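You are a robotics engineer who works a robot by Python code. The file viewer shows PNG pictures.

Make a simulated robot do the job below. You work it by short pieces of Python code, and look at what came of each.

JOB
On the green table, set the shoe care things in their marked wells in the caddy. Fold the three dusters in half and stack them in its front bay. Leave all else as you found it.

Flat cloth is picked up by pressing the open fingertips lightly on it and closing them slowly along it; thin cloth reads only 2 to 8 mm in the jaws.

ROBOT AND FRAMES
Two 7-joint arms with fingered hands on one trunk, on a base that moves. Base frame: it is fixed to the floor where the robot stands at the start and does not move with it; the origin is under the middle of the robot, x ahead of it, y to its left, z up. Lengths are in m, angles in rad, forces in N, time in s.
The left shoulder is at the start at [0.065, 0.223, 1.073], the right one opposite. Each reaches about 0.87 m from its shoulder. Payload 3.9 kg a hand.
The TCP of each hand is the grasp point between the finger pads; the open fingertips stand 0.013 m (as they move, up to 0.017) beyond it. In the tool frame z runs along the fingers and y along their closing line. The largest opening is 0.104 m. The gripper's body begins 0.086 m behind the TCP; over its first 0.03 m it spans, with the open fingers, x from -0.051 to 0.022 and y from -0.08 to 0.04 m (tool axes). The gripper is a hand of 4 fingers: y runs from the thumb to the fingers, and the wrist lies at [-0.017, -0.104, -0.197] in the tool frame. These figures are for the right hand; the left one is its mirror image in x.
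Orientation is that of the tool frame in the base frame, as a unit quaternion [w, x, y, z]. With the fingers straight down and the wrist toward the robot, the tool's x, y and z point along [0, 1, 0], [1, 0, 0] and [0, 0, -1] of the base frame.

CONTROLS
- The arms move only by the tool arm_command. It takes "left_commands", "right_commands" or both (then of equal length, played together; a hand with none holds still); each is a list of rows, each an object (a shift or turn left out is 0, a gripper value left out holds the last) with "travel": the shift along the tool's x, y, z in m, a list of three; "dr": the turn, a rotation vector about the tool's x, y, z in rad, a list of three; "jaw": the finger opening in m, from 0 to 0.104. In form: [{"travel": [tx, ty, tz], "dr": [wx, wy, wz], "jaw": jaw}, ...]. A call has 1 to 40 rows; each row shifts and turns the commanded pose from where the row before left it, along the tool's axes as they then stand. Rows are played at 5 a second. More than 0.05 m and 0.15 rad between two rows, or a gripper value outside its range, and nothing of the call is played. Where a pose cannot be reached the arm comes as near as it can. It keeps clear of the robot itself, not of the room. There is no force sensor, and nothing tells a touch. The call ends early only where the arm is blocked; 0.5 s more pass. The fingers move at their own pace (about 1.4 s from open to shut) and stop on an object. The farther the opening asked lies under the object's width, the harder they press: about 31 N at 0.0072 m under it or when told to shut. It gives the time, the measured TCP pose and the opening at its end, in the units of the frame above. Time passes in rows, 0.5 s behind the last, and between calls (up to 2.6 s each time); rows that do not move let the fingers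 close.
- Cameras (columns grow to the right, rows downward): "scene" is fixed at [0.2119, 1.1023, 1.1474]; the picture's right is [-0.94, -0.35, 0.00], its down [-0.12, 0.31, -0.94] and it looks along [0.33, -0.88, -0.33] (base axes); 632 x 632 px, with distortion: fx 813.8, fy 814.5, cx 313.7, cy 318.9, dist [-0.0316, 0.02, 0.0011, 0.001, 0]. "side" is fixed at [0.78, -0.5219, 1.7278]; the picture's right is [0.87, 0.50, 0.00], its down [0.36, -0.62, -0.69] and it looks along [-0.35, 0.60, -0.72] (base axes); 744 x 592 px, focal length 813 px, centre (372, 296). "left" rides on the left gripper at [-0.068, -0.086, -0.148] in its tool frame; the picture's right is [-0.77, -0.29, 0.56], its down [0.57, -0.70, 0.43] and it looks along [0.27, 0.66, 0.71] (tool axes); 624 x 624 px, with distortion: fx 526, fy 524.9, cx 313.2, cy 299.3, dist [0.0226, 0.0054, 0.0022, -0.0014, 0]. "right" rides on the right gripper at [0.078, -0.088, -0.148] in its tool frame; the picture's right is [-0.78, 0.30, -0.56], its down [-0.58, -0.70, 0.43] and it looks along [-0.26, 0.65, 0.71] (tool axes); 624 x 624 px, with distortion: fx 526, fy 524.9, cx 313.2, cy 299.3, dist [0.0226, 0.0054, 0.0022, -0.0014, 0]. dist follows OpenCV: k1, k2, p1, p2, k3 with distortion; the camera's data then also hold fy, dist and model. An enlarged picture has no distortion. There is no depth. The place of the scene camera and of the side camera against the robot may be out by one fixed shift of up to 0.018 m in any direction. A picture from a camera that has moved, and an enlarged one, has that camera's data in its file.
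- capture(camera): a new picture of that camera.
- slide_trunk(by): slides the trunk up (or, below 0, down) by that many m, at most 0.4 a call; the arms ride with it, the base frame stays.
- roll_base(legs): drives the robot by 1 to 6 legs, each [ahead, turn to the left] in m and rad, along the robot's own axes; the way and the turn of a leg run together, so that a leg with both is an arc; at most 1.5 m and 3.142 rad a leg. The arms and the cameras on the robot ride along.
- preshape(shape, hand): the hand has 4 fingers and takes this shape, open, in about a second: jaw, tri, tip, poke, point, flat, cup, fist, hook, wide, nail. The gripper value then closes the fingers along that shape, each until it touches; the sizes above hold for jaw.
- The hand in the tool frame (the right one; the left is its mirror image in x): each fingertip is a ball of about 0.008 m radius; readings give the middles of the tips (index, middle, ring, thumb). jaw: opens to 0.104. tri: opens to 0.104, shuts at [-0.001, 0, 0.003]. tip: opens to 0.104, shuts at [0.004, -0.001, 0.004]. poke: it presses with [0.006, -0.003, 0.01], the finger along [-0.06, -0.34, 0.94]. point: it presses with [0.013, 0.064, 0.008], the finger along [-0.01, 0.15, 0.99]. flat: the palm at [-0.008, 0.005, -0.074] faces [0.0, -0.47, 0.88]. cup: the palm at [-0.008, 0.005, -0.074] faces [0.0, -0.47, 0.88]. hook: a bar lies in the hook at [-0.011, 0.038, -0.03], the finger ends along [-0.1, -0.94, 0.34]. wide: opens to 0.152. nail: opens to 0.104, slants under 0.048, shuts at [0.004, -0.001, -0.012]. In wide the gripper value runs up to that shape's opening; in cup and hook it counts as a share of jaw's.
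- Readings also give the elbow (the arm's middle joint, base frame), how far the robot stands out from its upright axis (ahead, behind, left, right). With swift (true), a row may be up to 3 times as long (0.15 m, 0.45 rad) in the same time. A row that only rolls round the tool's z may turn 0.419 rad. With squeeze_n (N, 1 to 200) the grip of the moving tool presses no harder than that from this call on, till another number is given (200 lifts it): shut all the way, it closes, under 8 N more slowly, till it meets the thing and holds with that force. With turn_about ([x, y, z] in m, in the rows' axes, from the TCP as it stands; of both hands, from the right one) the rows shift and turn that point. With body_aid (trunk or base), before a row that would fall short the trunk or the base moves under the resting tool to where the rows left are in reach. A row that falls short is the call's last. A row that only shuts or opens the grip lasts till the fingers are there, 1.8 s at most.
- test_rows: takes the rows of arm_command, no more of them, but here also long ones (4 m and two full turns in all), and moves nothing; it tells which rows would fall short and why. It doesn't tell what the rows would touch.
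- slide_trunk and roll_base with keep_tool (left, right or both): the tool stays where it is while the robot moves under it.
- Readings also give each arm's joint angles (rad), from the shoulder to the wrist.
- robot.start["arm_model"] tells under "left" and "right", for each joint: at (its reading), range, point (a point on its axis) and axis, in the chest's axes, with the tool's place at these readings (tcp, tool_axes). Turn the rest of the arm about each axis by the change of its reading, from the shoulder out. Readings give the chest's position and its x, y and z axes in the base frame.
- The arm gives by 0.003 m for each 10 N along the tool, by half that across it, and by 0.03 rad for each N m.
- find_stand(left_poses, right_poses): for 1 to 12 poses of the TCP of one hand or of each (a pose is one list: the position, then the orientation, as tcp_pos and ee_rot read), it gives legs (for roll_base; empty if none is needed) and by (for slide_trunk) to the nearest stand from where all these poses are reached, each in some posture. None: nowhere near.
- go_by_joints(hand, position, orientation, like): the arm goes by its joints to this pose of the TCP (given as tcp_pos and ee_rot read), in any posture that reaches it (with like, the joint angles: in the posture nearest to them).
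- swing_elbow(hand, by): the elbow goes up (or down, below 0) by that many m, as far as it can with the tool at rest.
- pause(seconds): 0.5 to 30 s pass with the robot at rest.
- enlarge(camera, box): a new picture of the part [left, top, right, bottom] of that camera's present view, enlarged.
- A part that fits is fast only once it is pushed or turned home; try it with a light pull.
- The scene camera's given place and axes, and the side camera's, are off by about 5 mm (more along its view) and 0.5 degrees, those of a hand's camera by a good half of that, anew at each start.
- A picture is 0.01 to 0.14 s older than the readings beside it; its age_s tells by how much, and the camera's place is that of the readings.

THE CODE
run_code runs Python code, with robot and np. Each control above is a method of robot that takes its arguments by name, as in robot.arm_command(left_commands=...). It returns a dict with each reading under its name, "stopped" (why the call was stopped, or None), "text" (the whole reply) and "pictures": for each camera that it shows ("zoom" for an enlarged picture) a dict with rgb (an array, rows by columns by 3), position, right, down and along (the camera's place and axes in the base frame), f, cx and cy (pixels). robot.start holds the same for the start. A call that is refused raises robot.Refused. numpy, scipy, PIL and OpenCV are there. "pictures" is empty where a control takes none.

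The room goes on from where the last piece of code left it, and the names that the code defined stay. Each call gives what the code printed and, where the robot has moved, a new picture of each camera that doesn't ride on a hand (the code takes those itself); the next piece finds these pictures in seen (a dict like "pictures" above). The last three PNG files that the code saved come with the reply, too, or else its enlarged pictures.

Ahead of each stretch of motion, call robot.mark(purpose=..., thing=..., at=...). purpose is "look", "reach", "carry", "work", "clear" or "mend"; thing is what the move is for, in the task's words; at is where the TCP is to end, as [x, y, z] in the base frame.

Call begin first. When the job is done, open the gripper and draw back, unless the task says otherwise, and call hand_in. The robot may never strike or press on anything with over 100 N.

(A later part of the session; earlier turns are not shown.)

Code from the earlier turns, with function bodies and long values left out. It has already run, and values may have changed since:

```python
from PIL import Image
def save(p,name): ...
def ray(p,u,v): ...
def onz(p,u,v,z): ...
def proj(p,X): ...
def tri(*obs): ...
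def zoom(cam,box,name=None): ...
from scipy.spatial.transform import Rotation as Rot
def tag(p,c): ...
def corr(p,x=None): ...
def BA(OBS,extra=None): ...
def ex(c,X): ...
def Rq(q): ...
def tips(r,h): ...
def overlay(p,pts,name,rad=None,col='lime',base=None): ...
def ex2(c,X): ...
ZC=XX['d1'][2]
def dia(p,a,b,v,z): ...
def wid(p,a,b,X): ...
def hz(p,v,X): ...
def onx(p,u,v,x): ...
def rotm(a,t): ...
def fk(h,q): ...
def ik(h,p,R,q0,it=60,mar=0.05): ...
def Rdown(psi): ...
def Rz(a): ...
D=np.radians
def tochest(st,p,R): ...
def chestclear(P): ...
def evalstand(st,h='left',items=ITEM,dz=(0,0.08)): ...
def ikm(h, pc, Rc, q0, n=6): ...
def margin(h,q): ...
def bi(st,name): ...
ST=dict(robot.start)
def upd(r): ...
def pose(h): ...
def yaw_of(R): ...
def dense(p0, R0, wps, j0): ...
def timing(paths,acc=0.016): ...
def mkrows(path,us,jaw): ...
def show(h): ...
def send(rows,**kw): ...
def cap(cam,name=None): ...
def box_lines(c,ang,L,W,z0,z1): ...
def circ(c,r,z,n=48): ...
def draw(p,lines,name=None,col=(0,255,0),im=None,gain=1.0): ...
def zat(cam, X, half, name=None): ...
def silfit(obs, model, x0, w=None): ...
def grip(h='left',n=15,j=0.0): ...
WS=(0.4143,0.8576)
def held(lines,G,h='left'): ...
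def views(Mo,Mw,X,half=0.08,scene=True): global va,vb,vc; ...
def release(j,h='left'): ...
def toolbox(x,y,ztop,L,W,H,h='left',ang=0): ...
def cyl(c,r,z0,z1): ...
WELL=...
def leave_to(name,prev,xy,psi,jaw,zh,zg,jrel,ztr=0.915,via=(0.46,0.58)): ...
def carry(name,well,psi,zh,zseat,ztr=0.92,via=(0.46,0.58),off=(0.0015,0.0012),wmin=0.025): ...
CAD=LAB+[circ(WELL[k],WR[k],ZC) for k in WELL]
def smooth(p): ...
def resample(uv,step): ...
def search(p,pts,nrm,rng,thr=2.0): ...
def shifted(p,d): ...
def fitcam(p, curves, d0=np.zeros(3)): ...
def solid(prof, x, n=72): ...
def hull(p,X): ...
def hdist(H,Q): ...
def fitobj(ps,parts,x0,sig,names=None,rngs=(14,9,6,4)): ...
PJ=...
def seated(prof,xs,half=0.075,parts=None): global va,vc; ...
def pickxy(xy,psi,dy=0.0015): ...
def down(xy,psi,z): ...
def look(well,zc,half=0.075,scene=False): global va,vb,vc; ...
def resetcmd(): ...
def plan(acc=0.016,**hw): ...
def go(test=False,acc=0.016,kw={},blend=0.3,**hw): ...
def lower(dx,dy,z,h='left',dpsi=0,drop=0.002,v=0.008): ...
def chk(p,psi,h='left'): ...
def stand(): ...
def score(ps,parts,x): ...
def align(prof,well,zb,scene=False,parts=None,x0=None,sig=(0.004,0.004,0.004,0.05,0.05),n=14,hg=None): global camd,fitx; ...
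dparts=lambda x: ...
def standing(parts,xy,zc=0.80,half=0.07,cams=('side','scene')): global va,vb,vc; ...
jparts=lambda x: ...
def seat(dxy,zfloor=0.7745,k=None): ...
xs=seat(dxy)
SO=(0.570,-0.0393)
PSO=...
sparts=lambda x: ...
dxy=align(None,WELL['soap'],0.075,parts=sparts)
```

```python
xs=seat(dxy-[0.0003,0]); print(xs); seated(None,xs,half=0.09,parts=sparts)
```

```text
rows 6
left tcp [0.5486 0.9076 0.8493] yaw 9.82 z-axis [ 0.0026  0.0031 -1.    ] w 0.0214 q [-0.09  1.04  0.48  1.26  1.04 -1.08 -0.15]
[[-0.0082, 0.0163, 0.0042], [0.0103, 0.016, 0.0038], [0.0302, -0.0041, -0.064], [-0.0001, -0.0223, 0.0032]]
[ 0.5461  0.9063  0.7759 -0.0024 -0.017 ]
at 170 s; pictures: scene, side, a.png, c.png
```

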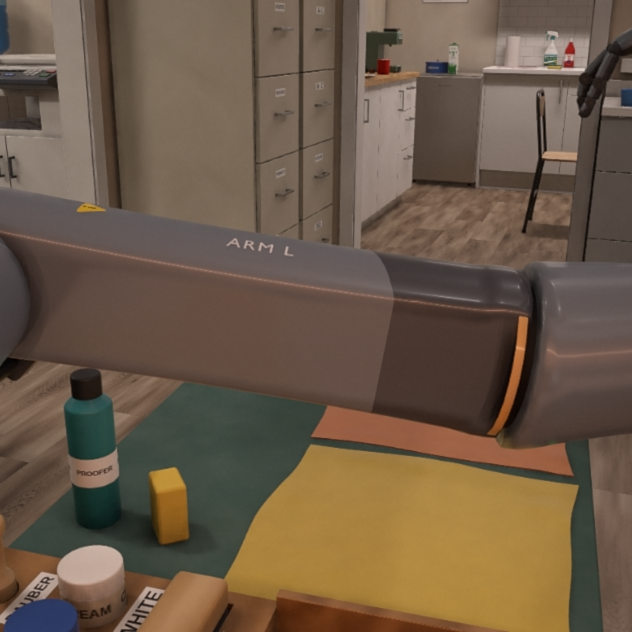

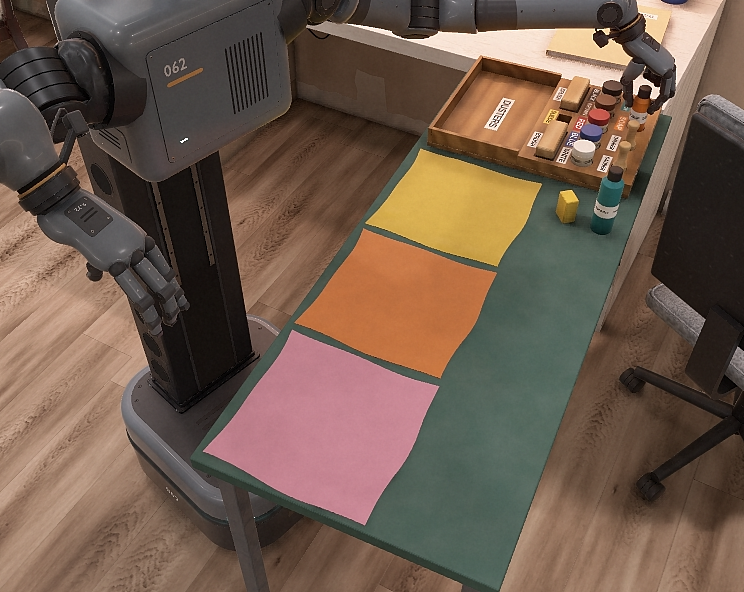

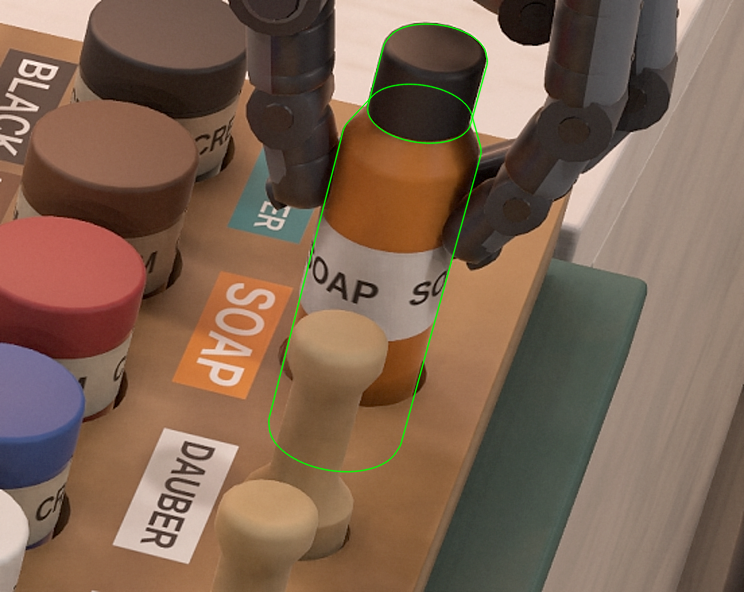

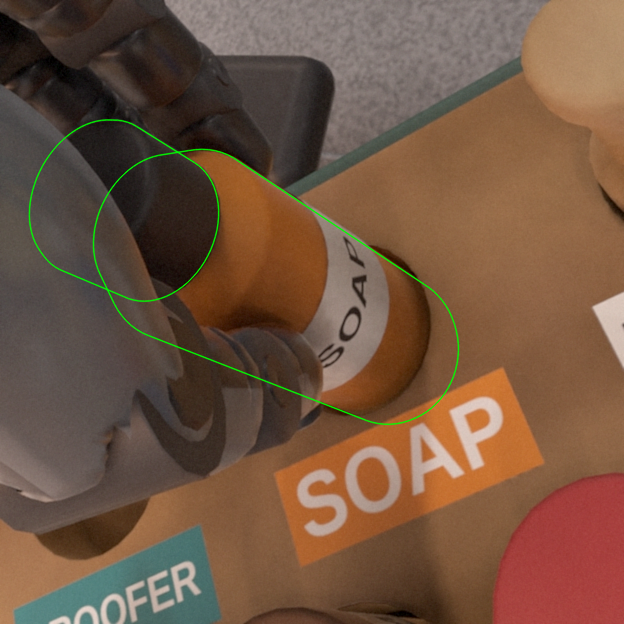

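```python
PR=(0.5798,0.6219)
PPR=[[(0.0175,0),(0.0186,0.0006),(0.019,0.002),(0.019,0.102),(0.0122,0.1125)],[(0.012,0.112),(0.012,0.128),(0.0115,0.1293),(0.0105,0.1298)]]
pparts=lambda x:[solid(pr,x) for pr in PPR]
p,R=pose('left')
robot.mark(purpose='clear',thing='soap',at=[p[0],p[1],0.94]); release(0.048)
robot.mark(purpose='reach',thing='proofer',at=[PR[0],PR[1],0.857])
go(left=[dict(p=(p[0],p[1],0.945),b=0.035),dict(p=(PR[0],PR[1],0.95),R=Rdown(D(0)),j=0.056,b=0.025),dict(p=(PR[0],PR[1],0.915),v=0.025)])
x,x2=standing(pparts,PR,zc=0.83,half=0.095)
```

```text
rows 12
left tcp [0.5806 0.6219 0.9151] yaw 0.16 z-axis [-0.0028 -0.     -1.    ] w 0.055 q [-0.06  1.03  0.19  1.98  0.8  -1.3   0.48]
fixed cameras [ 0.5801  0.6219  0.7639 -0.      0.003 ]
hand camera [ 0.583   0.6233  0.7638 -0.0104 -0.0086]
at 174 s; pictures: scene, side, a.png, b.png, c.png
```

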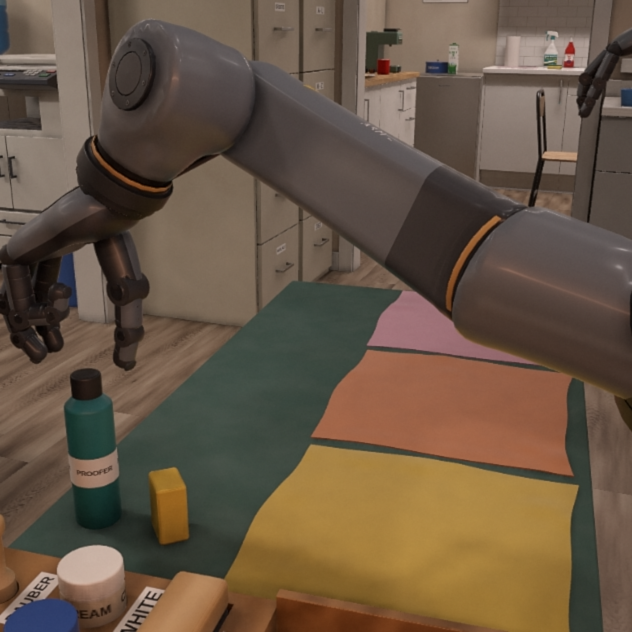

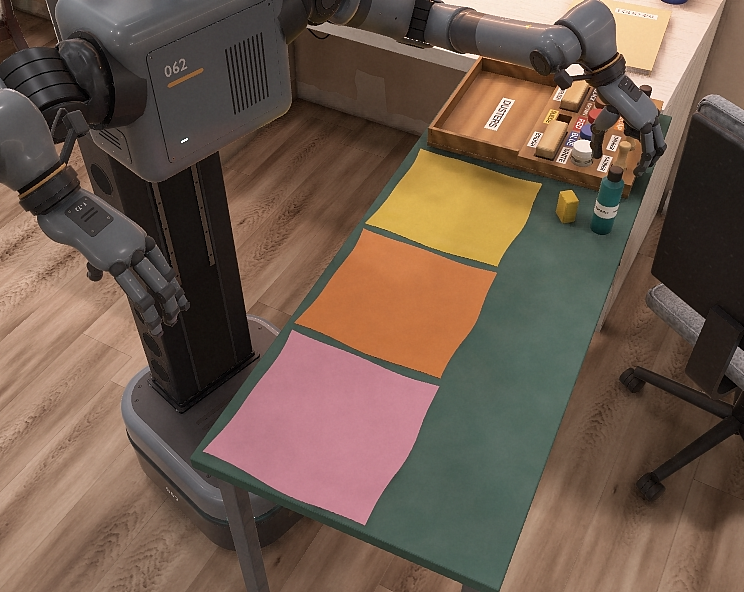

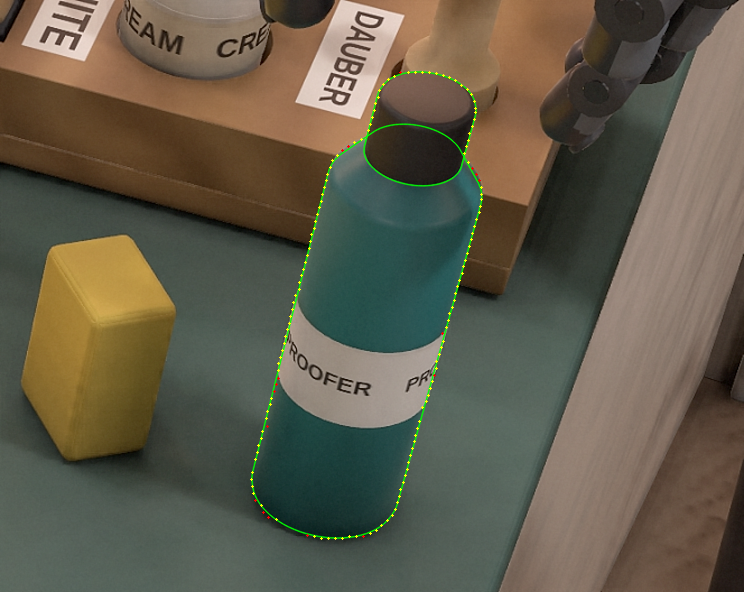

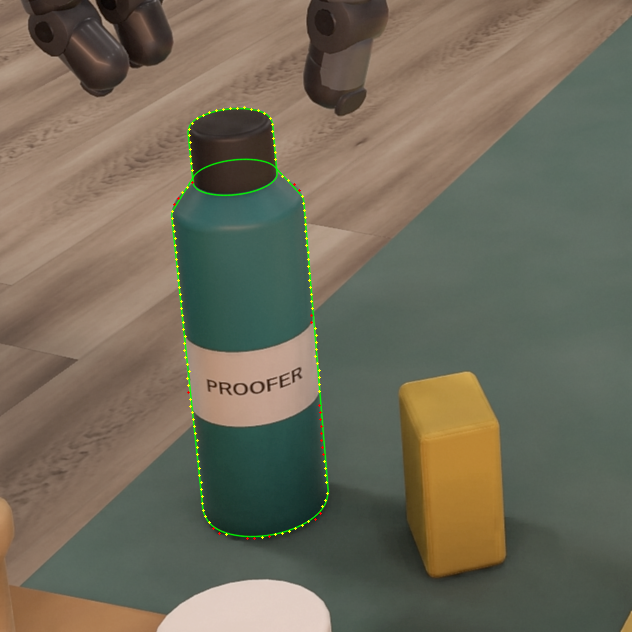

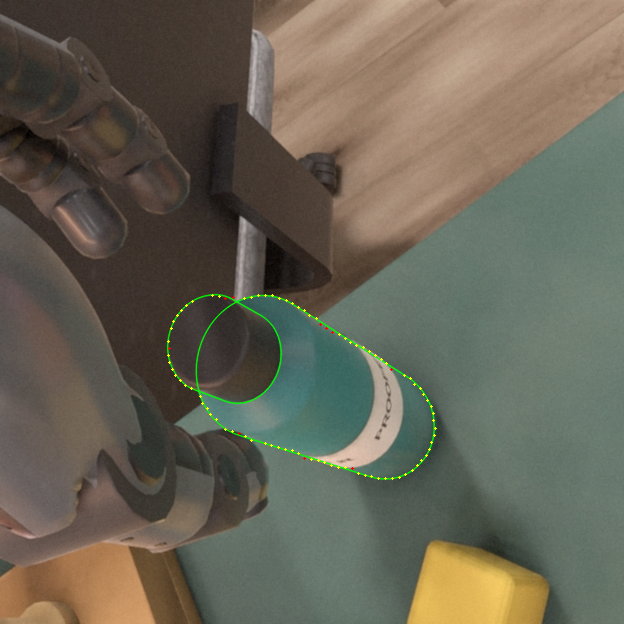

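```python
down((0.5810,0.6218),0,0.857)
grip(n=18)
if ST['left_gripper_width']>0.02:
    w=WELL['proofer']; x,y=w[0]+0.001,w[1]+0.002
    robot.mark(purpose='carry',thing='proofer',at=[x,y,0.868])
    go(left=[dict(p=(0.581,0.622,1.0),b=0.06),dict(p=(x,y,1.008),R=Rdown(D(15)),b=0.02),dict(p=(x,y,0.901),v=0.025)])
    print(ST['left_fingertips'])
    look(w,0.865,half=0.1); dxy=align(None,w,0.092,parts=pparts)
```

```text
rows 5
left tcp [0.5814 0.6218 0.8568] yaw 0.16 z-axis [-0.0028 -0.     -1.    ] w 0.055 q [-0.09  0.96  0.11  1.92  0.71 -1.18  0.47]
gripped 0.0324 [[-0.0093, 0.0218, 0.0024], [0.0113, 0.0224, 0.0027], [0.0298, -0.0068, -0.056], [0.0003, -0.0249, 0.0024]]
rows 17
left tcp [0.5408 0.98   0.9011] yaw 14.79 z-axis [ 0.004   0.0019 -1.    ] w 0.0304 q [ 0.07  1.18  0.5   0.96  1.08 -1.14 -0.27]
[[-0.0093, 0.0218, 0.0024], [0.0104, 0.0214, 0.0042], [0.0298, -0.005, -0.0635], [-0.0002, -0.0259, 0.0022]]
hand camera shift [-2.2666 -2.0245  0.768 ] inliers 81
[(np.int64(282), [-0.6, -1.1]), (np.int64(282), [-0.6, -1.1]), (np.int64(282), [-0.6, -1.1]), (np.int64(281), [-0.6, -1.1]), (np.int64(281), [-0.6, -1.1])]
bottom [0.5403 0.9785 0.8089] lean/other [-0.0097  0.0004] to well mm [-0.5871 -1.0652] tcp-bottom [0.0005 0.0015 0.0922]
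at 181 s; pictures: scene, side, a.png, c.png
```

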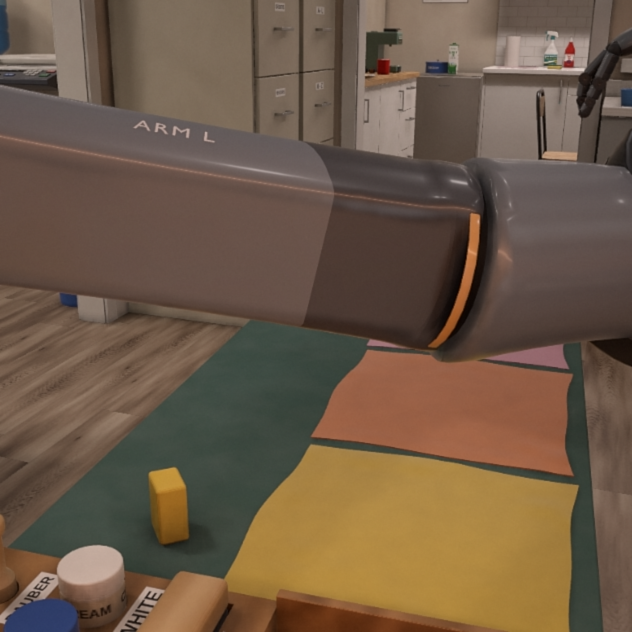

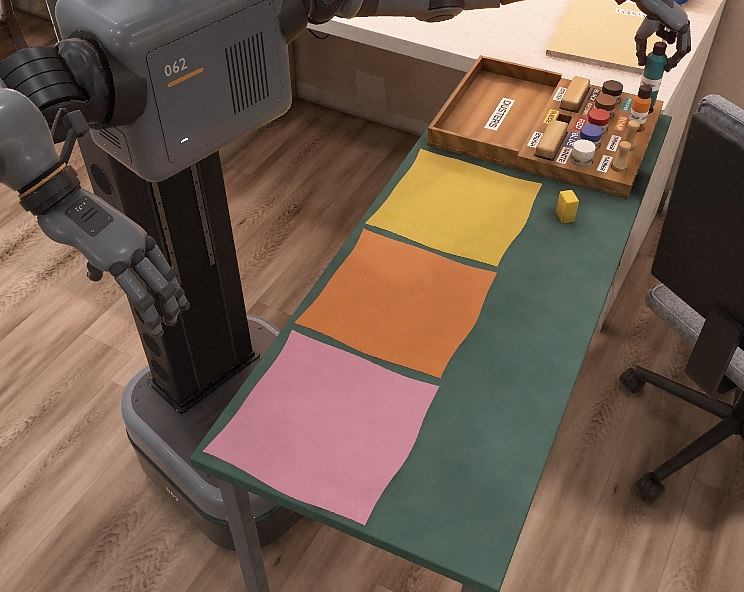

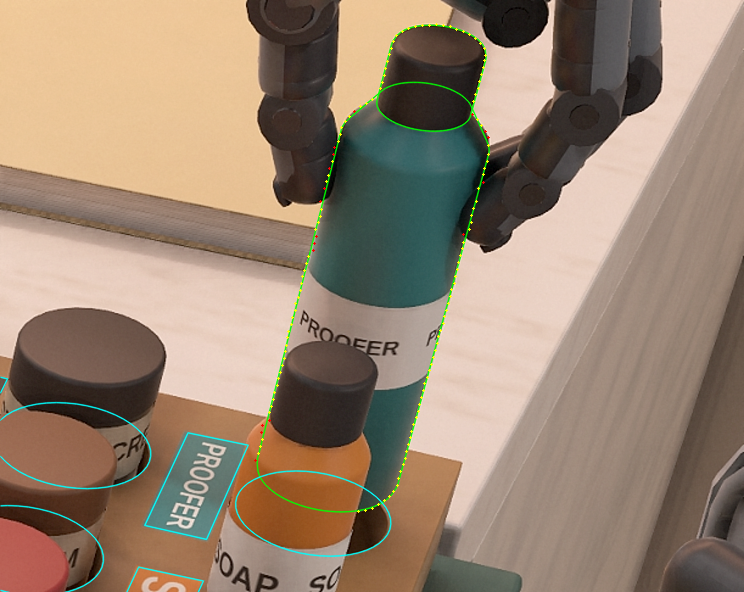

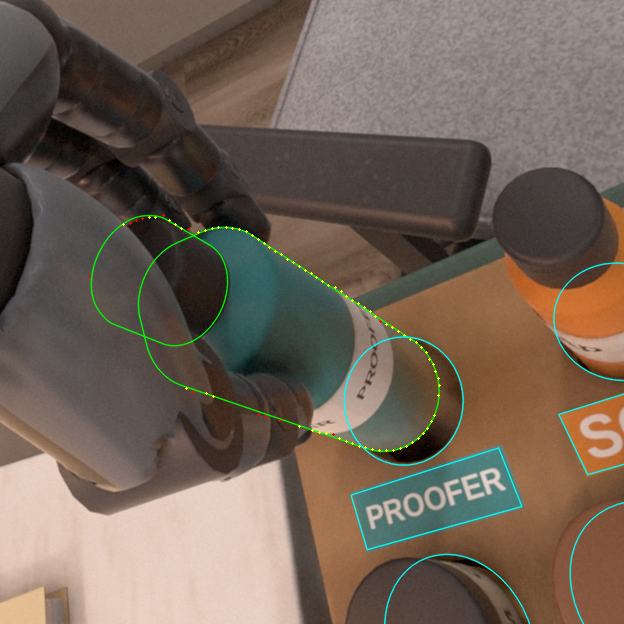

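```python
xs=seat(dxy-[0.0002,0.0003]); print(xs)
def rbox(x,L,W,H,rr=0.0025):
    # x: bottom centre, lean, yaw of the long side
    dirs=np.array([[np.cos(a)*np.cos(e),np.sin(a)*np.cos(e),np.sin(e)] for a in np.linspace(0,np.pi/2,4) for e in np.linspace(0,np.pi/2,4)])
    P=np.concatenate([(np.array([L/2-rr,W/2-rr,H/2-rr])+dirs*rr)*[i,j,k] for i in(1,-1) for j in(1,-1) for k in(1,-1)])+[0,0,H/2]
    Q=Rot.from_rotvec([-x[4],x[3],0]).as_matrix()@Rz(x[5]); return P@Q.T+x[:3]
va=zat('side',(0.514,0.618,0.79),0.06); vb=zat('scene',(0.514,0.618,0.79),0.05)
xx,ims=fitobj([corr(va),corr(vb)],lambda x:[rbox(x,*x[6:9])],np.r_[0.514,0.618,0.7638,0,0,D(132),0.032,0.023,0.05],np.array([.003,.003,.0003,.0003,.0003,.05,.001,.001,.001])); print(xx,np.degrees(xx[5]))
Image.fromarray(ims[0]).save('b.png')
seated(None,xs,half=0.1,parts=pparts)
```

```text
rows 5
left tcp [0.5406 0.978  0.868 ] yaw 14.79 z-axis [ 0.0037  0.0048 -1.    ] w 0.0304 q [ 0.07  1.14  0.48  0.94  1.07 -1.08 -0.29]
[[-0.0093, 0.0218, 0.0024], [0.0104, 0.0214, 0.0042], [0.0298, -0.005, -0.0635], [-0.0002, -0.0259, 0.0022]]
[ 0.5401  0.9765  0.7758 -0.0097  0.0004]
[ 0.5139  0.6187  0.7636  0.     -0.      2.3255  0.0336  0.0238  0.0494] 133.24315230371414
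at 183 s; pictures: scene, side, b.png, a.png, c.png
```

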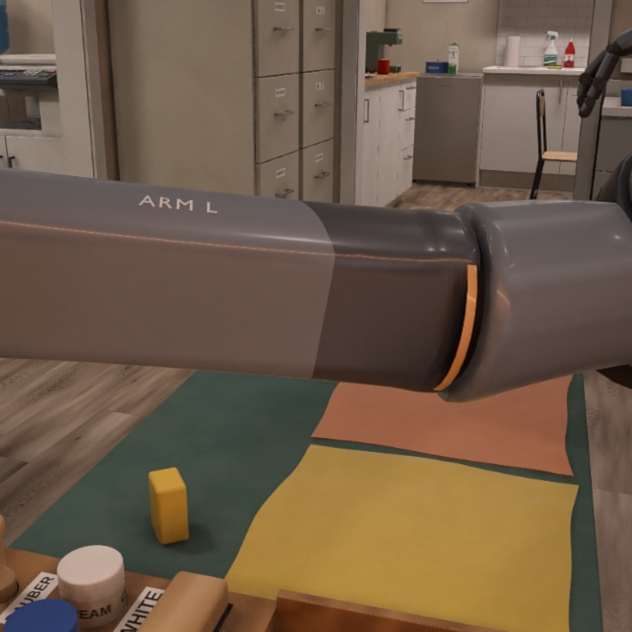

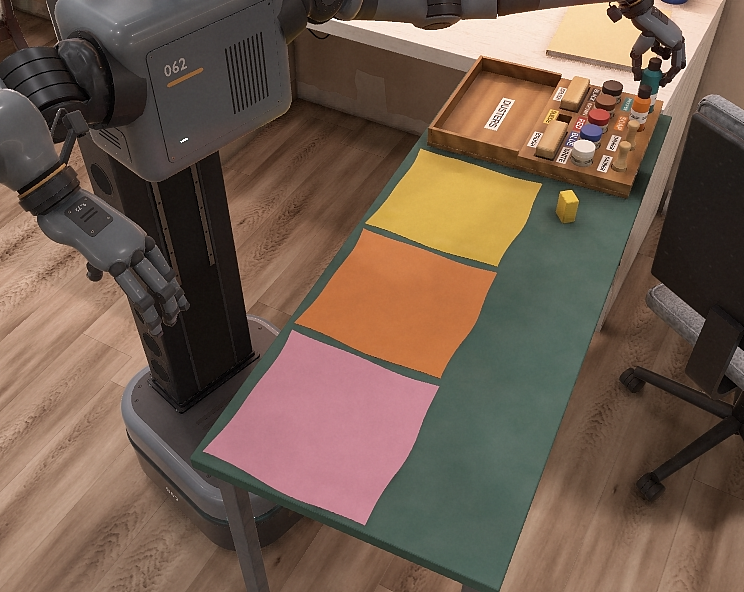

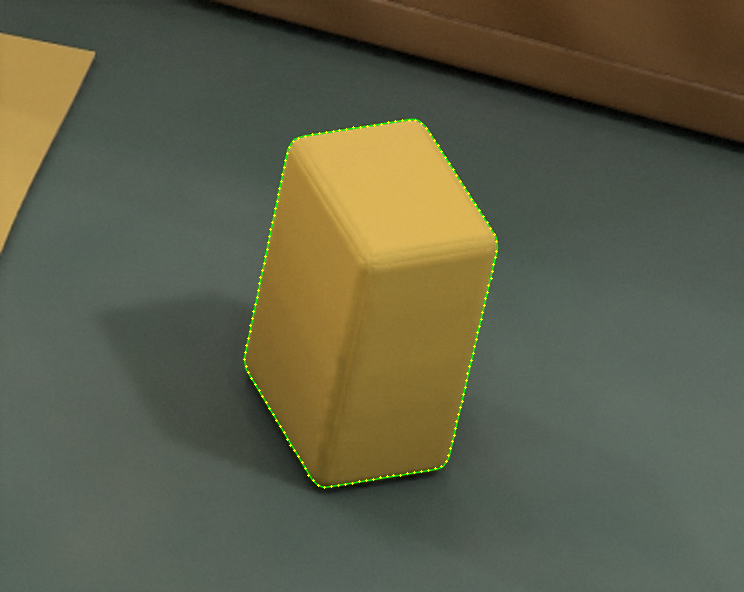

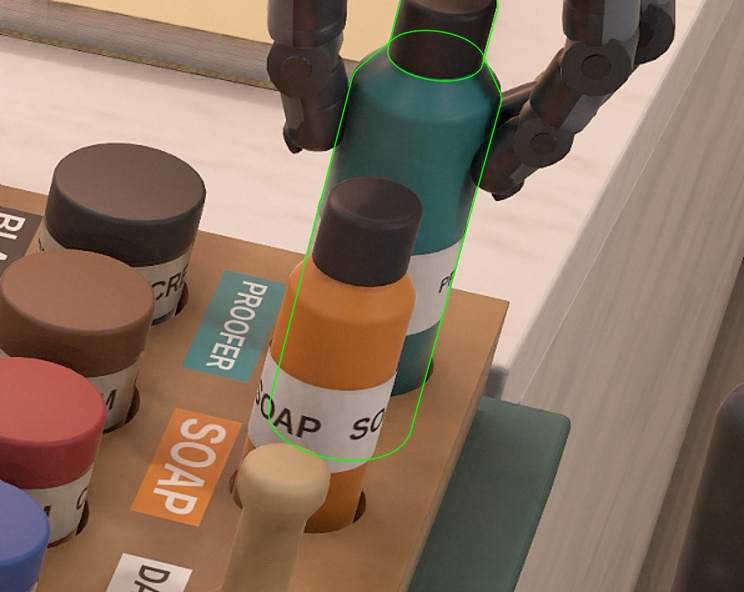

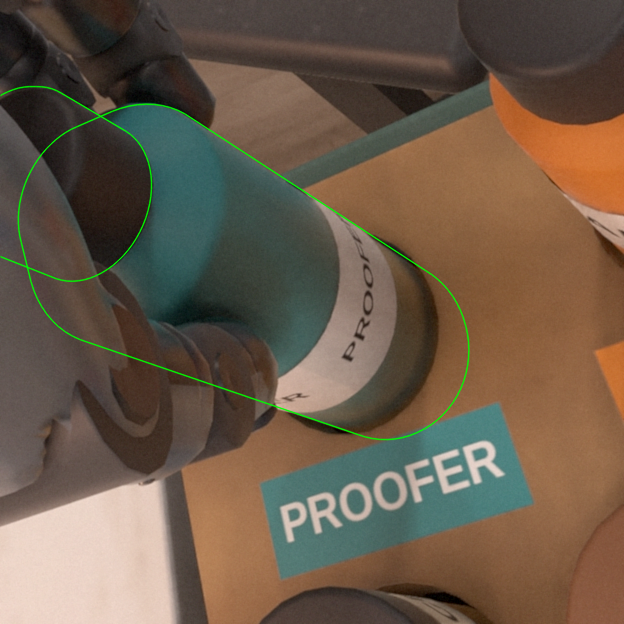

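```python
SU=(0.5139,0.6187)
p,R=pose('left')
robot.mark(purpose='clear',thing='proofer',at=[p[0],p[1],0.96]); release(0.052)
robot.mark(purpose='reach',thing='suede block',at=[SU[0],SU[1],0.807])
go(left=[dict(p=(p[0],p[1],0.962),b=0.03),dict(p=(0.52,0.78,0.945),R=Rdown(D(30)),b=0.08,j=0.046),dict(p=(SU[0],SU[1],0.895),R=Rdown(D(43.2)),j=0.042,b=0.035),dict(p=(SU[0],SU[1],0.842),v=0.025)])
SD=(0.0334,0.0238,0.0494); uparts=lambda x:[rbox(x,*SD)]
va=zat('side',(*SU,0.80),0.07); vb=zat('scene',(*SU,0.80),0.06); vc=zat('left',(*SU,0.79),0.06)
x0=np.r_[SU,0.7636,0,0,D(133.2)]; sg=np.array([.003,.003,.0003,.001,.001,.05])
x,ims=fitobj([corr(va),corr(vb)],uparts,x0,sg); print(x,np.degrees(x[5])); Image.fromarray(ims[0]).save('a.png')
x2,ims=fitobj([corr(vc)],uparts,x0,sg); print(x2,np.degrees(x2[5])); Image.fromarray(ims[0]).save('c.png')
```

```text
rows 14
left tcp [0.515  0.6189 0.8427] yaw 42.97 z-axis [ 0.0024  0.0055 -1.    ] w 0.0414 q [-0.17  0.85 -0.02  2.11  0.22 -1.59  1.29]
[0.5139 0.6186 0.7636 0.     0.0002 2.3281] 133.39238032107554
[ 0.5164  0.619   0.7637 -0.0115 -0.0001  2.3225] 133.06780802806495
at 188 s; pictures: scene, side, a.png, c.png
```

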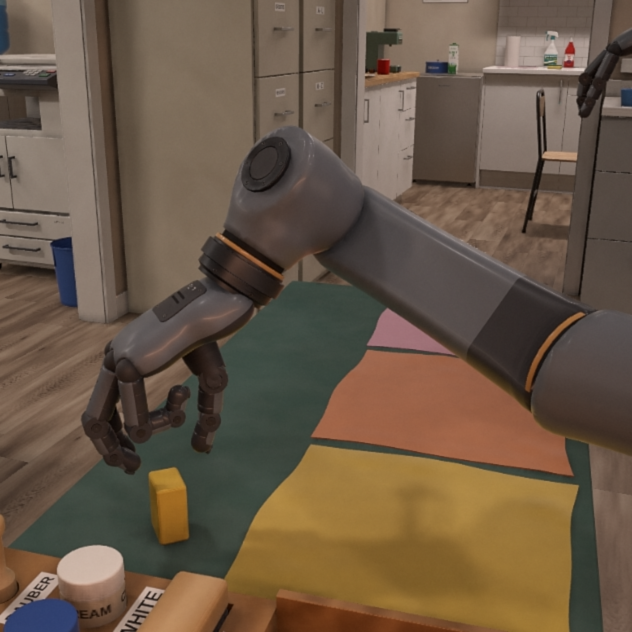

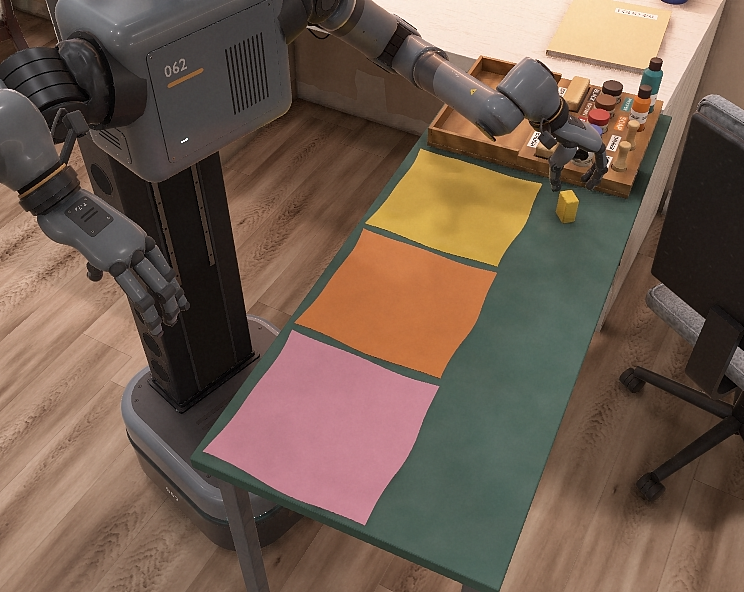

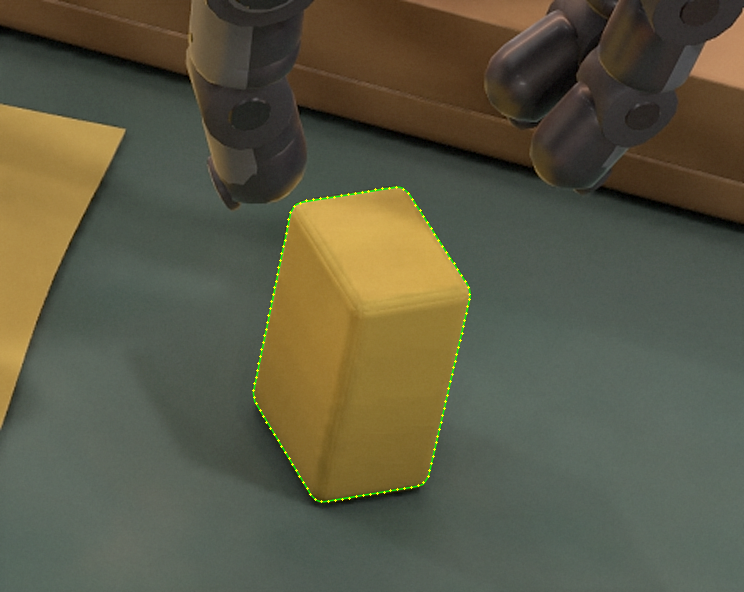

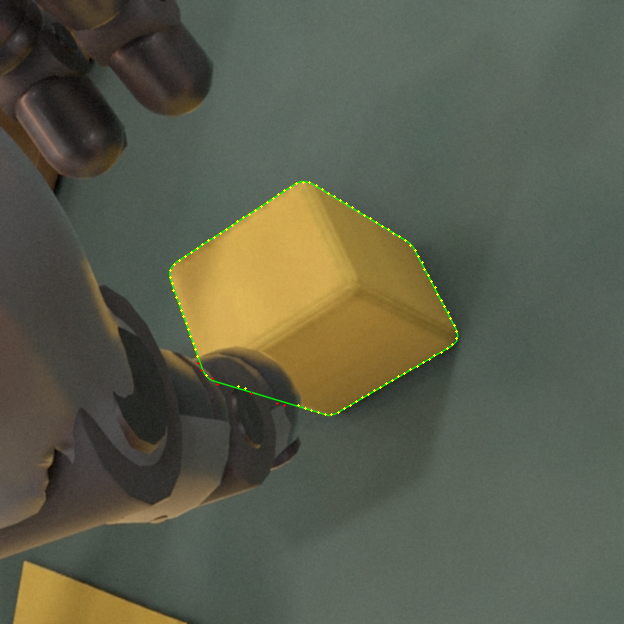

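```python
down((0.5153,0.6180),43.2,0.8075)
grip(n=12)
if ST['left_gripper_width']>0.012:
    x,y=WS[0]+0.0015,WS[1]+0.0015
    robot.mark(purpose='carry',thing='suede block',at=[x,y,0.819])
    go(left=[dict(p=(0.515,0.618,0.895),b=0.045),dict(p=(x,y,0.90),R=Rdown(D(5.7)),b=0.025),dict(p=(x,y,0.851),v=0.02)])
    print(ST['left_fingertips'])
    CAD.append(box_lines(WS,95.6,0.0363,0.0275,ZC,ZC)[0])
    look(WS,0.82,half=0.065); p,R=pose('left')
    dxy=align(None,WS,0.044,parts=uparts,x0=np.r_[p[:2]-[0.002,0.0015],p[2]-0.043,0,0,D(95.7)],sig=(0.004,0.004,0.004,0.05,0.05,0.05)); print(np.degrees(fitx[5]))
```

```text
rows 3
left tcp [0.5158 0.6181 0.8074] yaw 43.48 z-axis [ 0.0016  0.0037 -1.    ] w 0.0412 q [-0.18  0.82 -0.08  2.05  0.16 -1.52  1.32]
gripped 0.022 [[-0.0082, 0.0187, 0.0042], [0.011, 0.0185, 0.0029], [0.0299, -0.0064, -0.0561], [-0.0003, -0.018, 0.0018]]
rows 12
left tcp [0.4158 0.8595 0.8497] yaw 5.68 z-axis [-0.0039 -0.0073 -1.    ] w 0.0196 q [-0.61  0.8   0.77  1.84  1.1  -1.13 -0.12]
[[-0.0077, 0.0163, 0.0043], [0.011, 0.0168, 0.0035], [0.0299, -0.0049, -0.0639], [-0.0007, -0.0174, 0.0033]]
hand camera shift [-2.1014 -1.4693  1.122 ] inliers 146
[(np.int64(261), [0.5, -0.6]), (np.int64(260), [0.5, -0.5]), (np.int64(259), [0.5, -0.5]), (np.int64(259), [0.5, -0.6]), (np.int64(259), [0.5, -0.5])]
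bottom [0.4138 0.8582 0.8062] lean/other [0.0193 0.0306 1.6687] to well mm [ 0.4522 -0.5596] tcp-bottom [0.002  0.0013 0.0435]
95.61105858142597
at 193 s; pictures: scene, side, a.png, c.png
```

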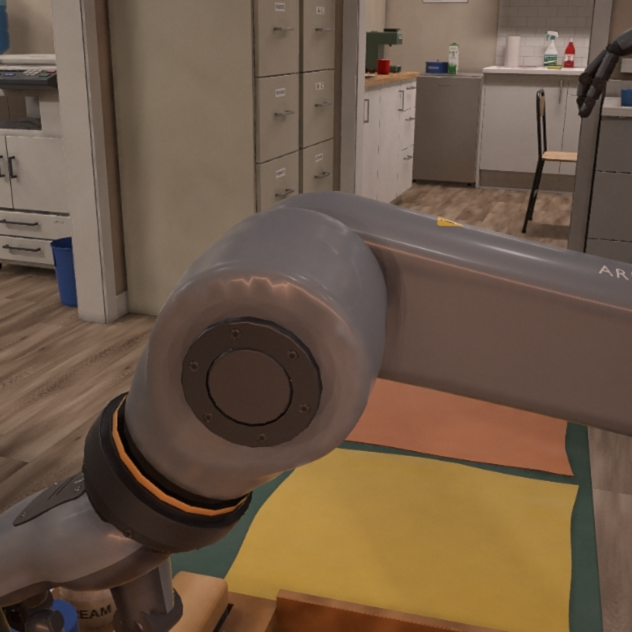

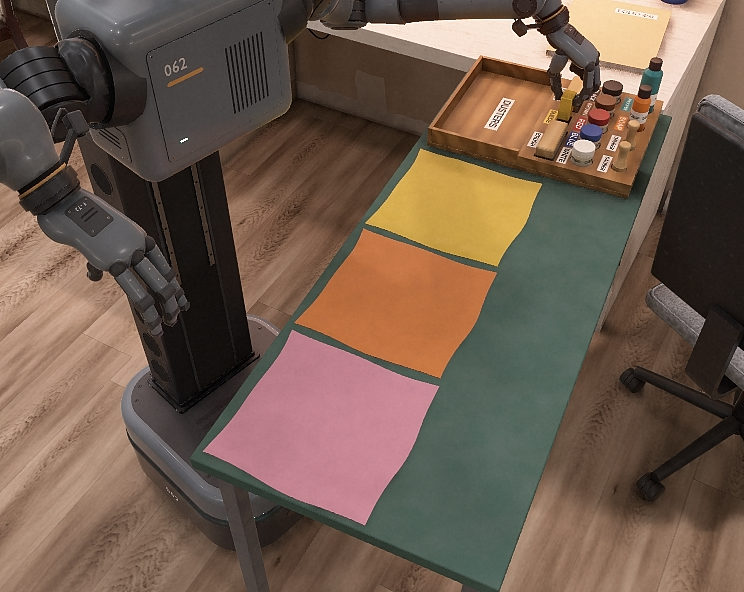

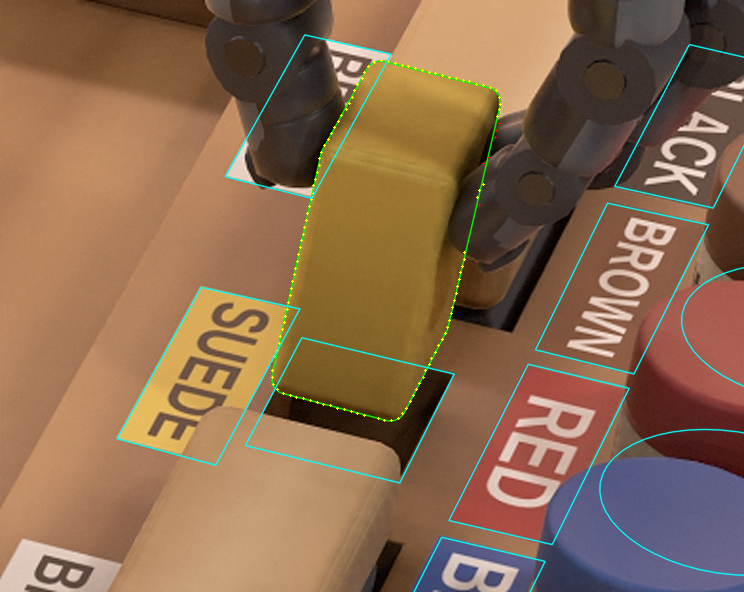

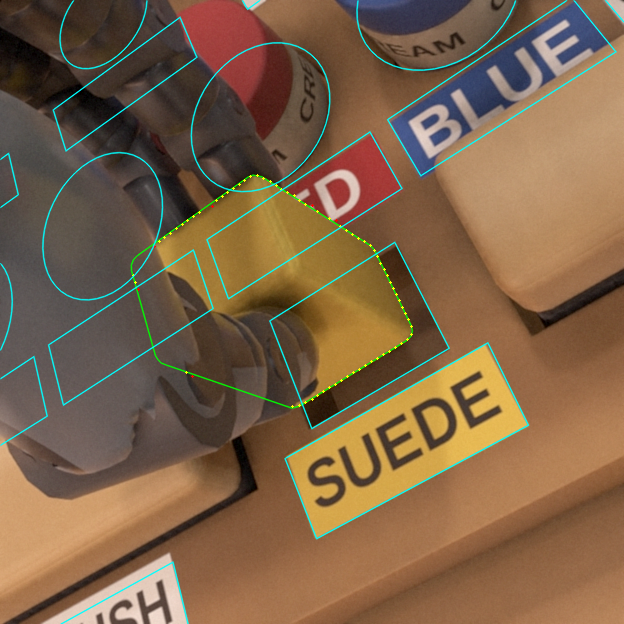

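```python
xs=np.r_[seat(dxy-[0.0002,0]),fitx[5]]; print(xs); seated(None,xs,parts=uparts)
```

```text
rows 5
left tcp [0.4163 0.8584 0.8194] yaw 5.59 z-axis [-0.0039 -0.0073 -1.    ] w 0.0196 q [-0.59  0.77  0.72  1.8   1.07 -1.08 -0.14]
[[-0.0077, 0.0163, 0.0043], [0.011, 0.0168, 0.0035], [0.0299, -0.0049, -0.0639], [-0.0007, -0.0174, 0.0033]]
[0.4143 0.8571 0.7759 0.0193 0.0306 1.6687]
at 195 s; pictures: scene, side, a.png, c.png
```

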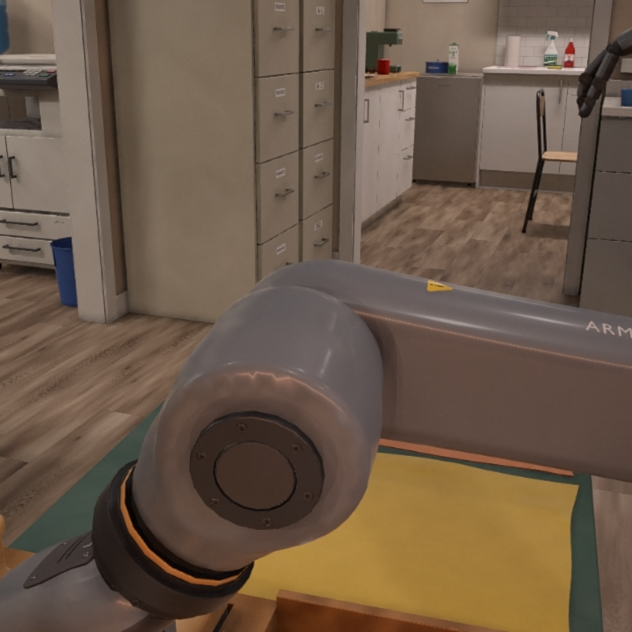

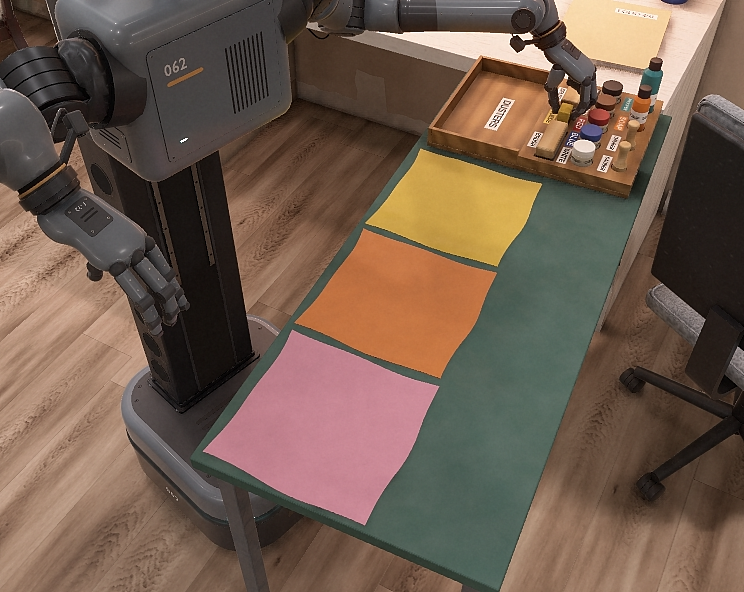

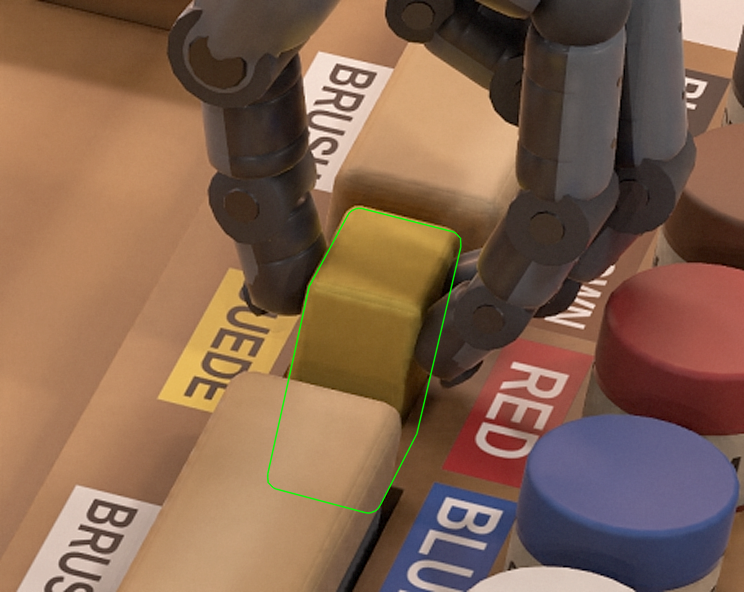

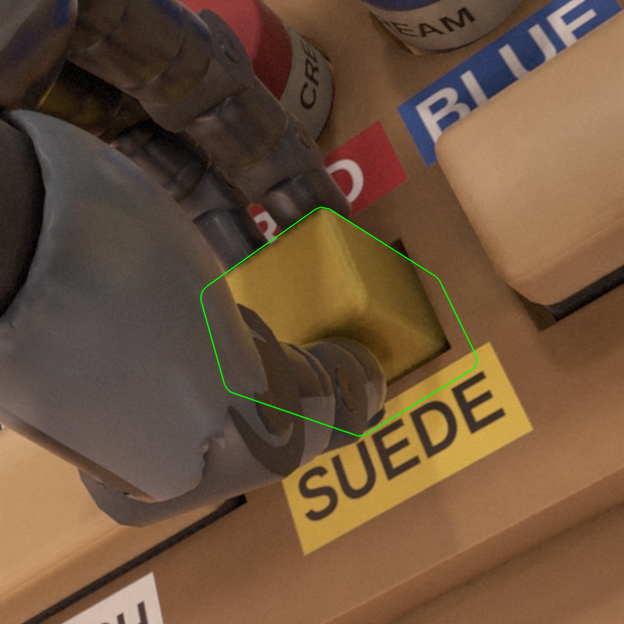

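```python
zb1=tag(zoom('side',[420,45,575,180],'a.png'),'side')
zb2=tag(zoom('side',[190,320,450,530],'b.png'),'side')
zb3=tag(zoom('side',[285,140,550,385],'c.png'),'side')
def solve(h,st,p,R,seeds):
    best=None
    for q0 in seeds:
        q,e=ikm(h,*tochest(st,p,R),q0,n=10)
        m=min(margin(h,q),chestclear(fk(h,q)[2])*10) if e<1e-3 else -e*10-1
        if best is None or m>best[0]: best=(m,q)
    return best
LS=[np.array(q) for q in([-0.25,1.0,0.79,2.35,1.25,-1.68,0.28],[0.85,0.26,-0.96,1.58,0.23,-1.62,1.32],[0.3,0.8,-0.5,2.0,0.5,-1.4,0.8],[1.3,0.9,-0.9,2.0,1.0,-1.6,1.1])]
for q in LS[:1]:
    print(fk('left',q)[0],fk('right',q)[0],fk('left',q)[1][:,2],fk('right',q)[1][:,2],fk('right',q)[1][:,1],fk('left',q)[1][:,1])
```

```text
[ 0.4022  0.4529 -0.1   ] [ 0.4021 -0.453  -0.1001] [-0.0018 -0.0012 -1.    ] [-0.0021  0.0015 -1.    ] [ 1.     -0.     -0.0021] [ 1.      0.0003 -0.0018]
at 195 s; pictures: a.png, b.png, c.png
```

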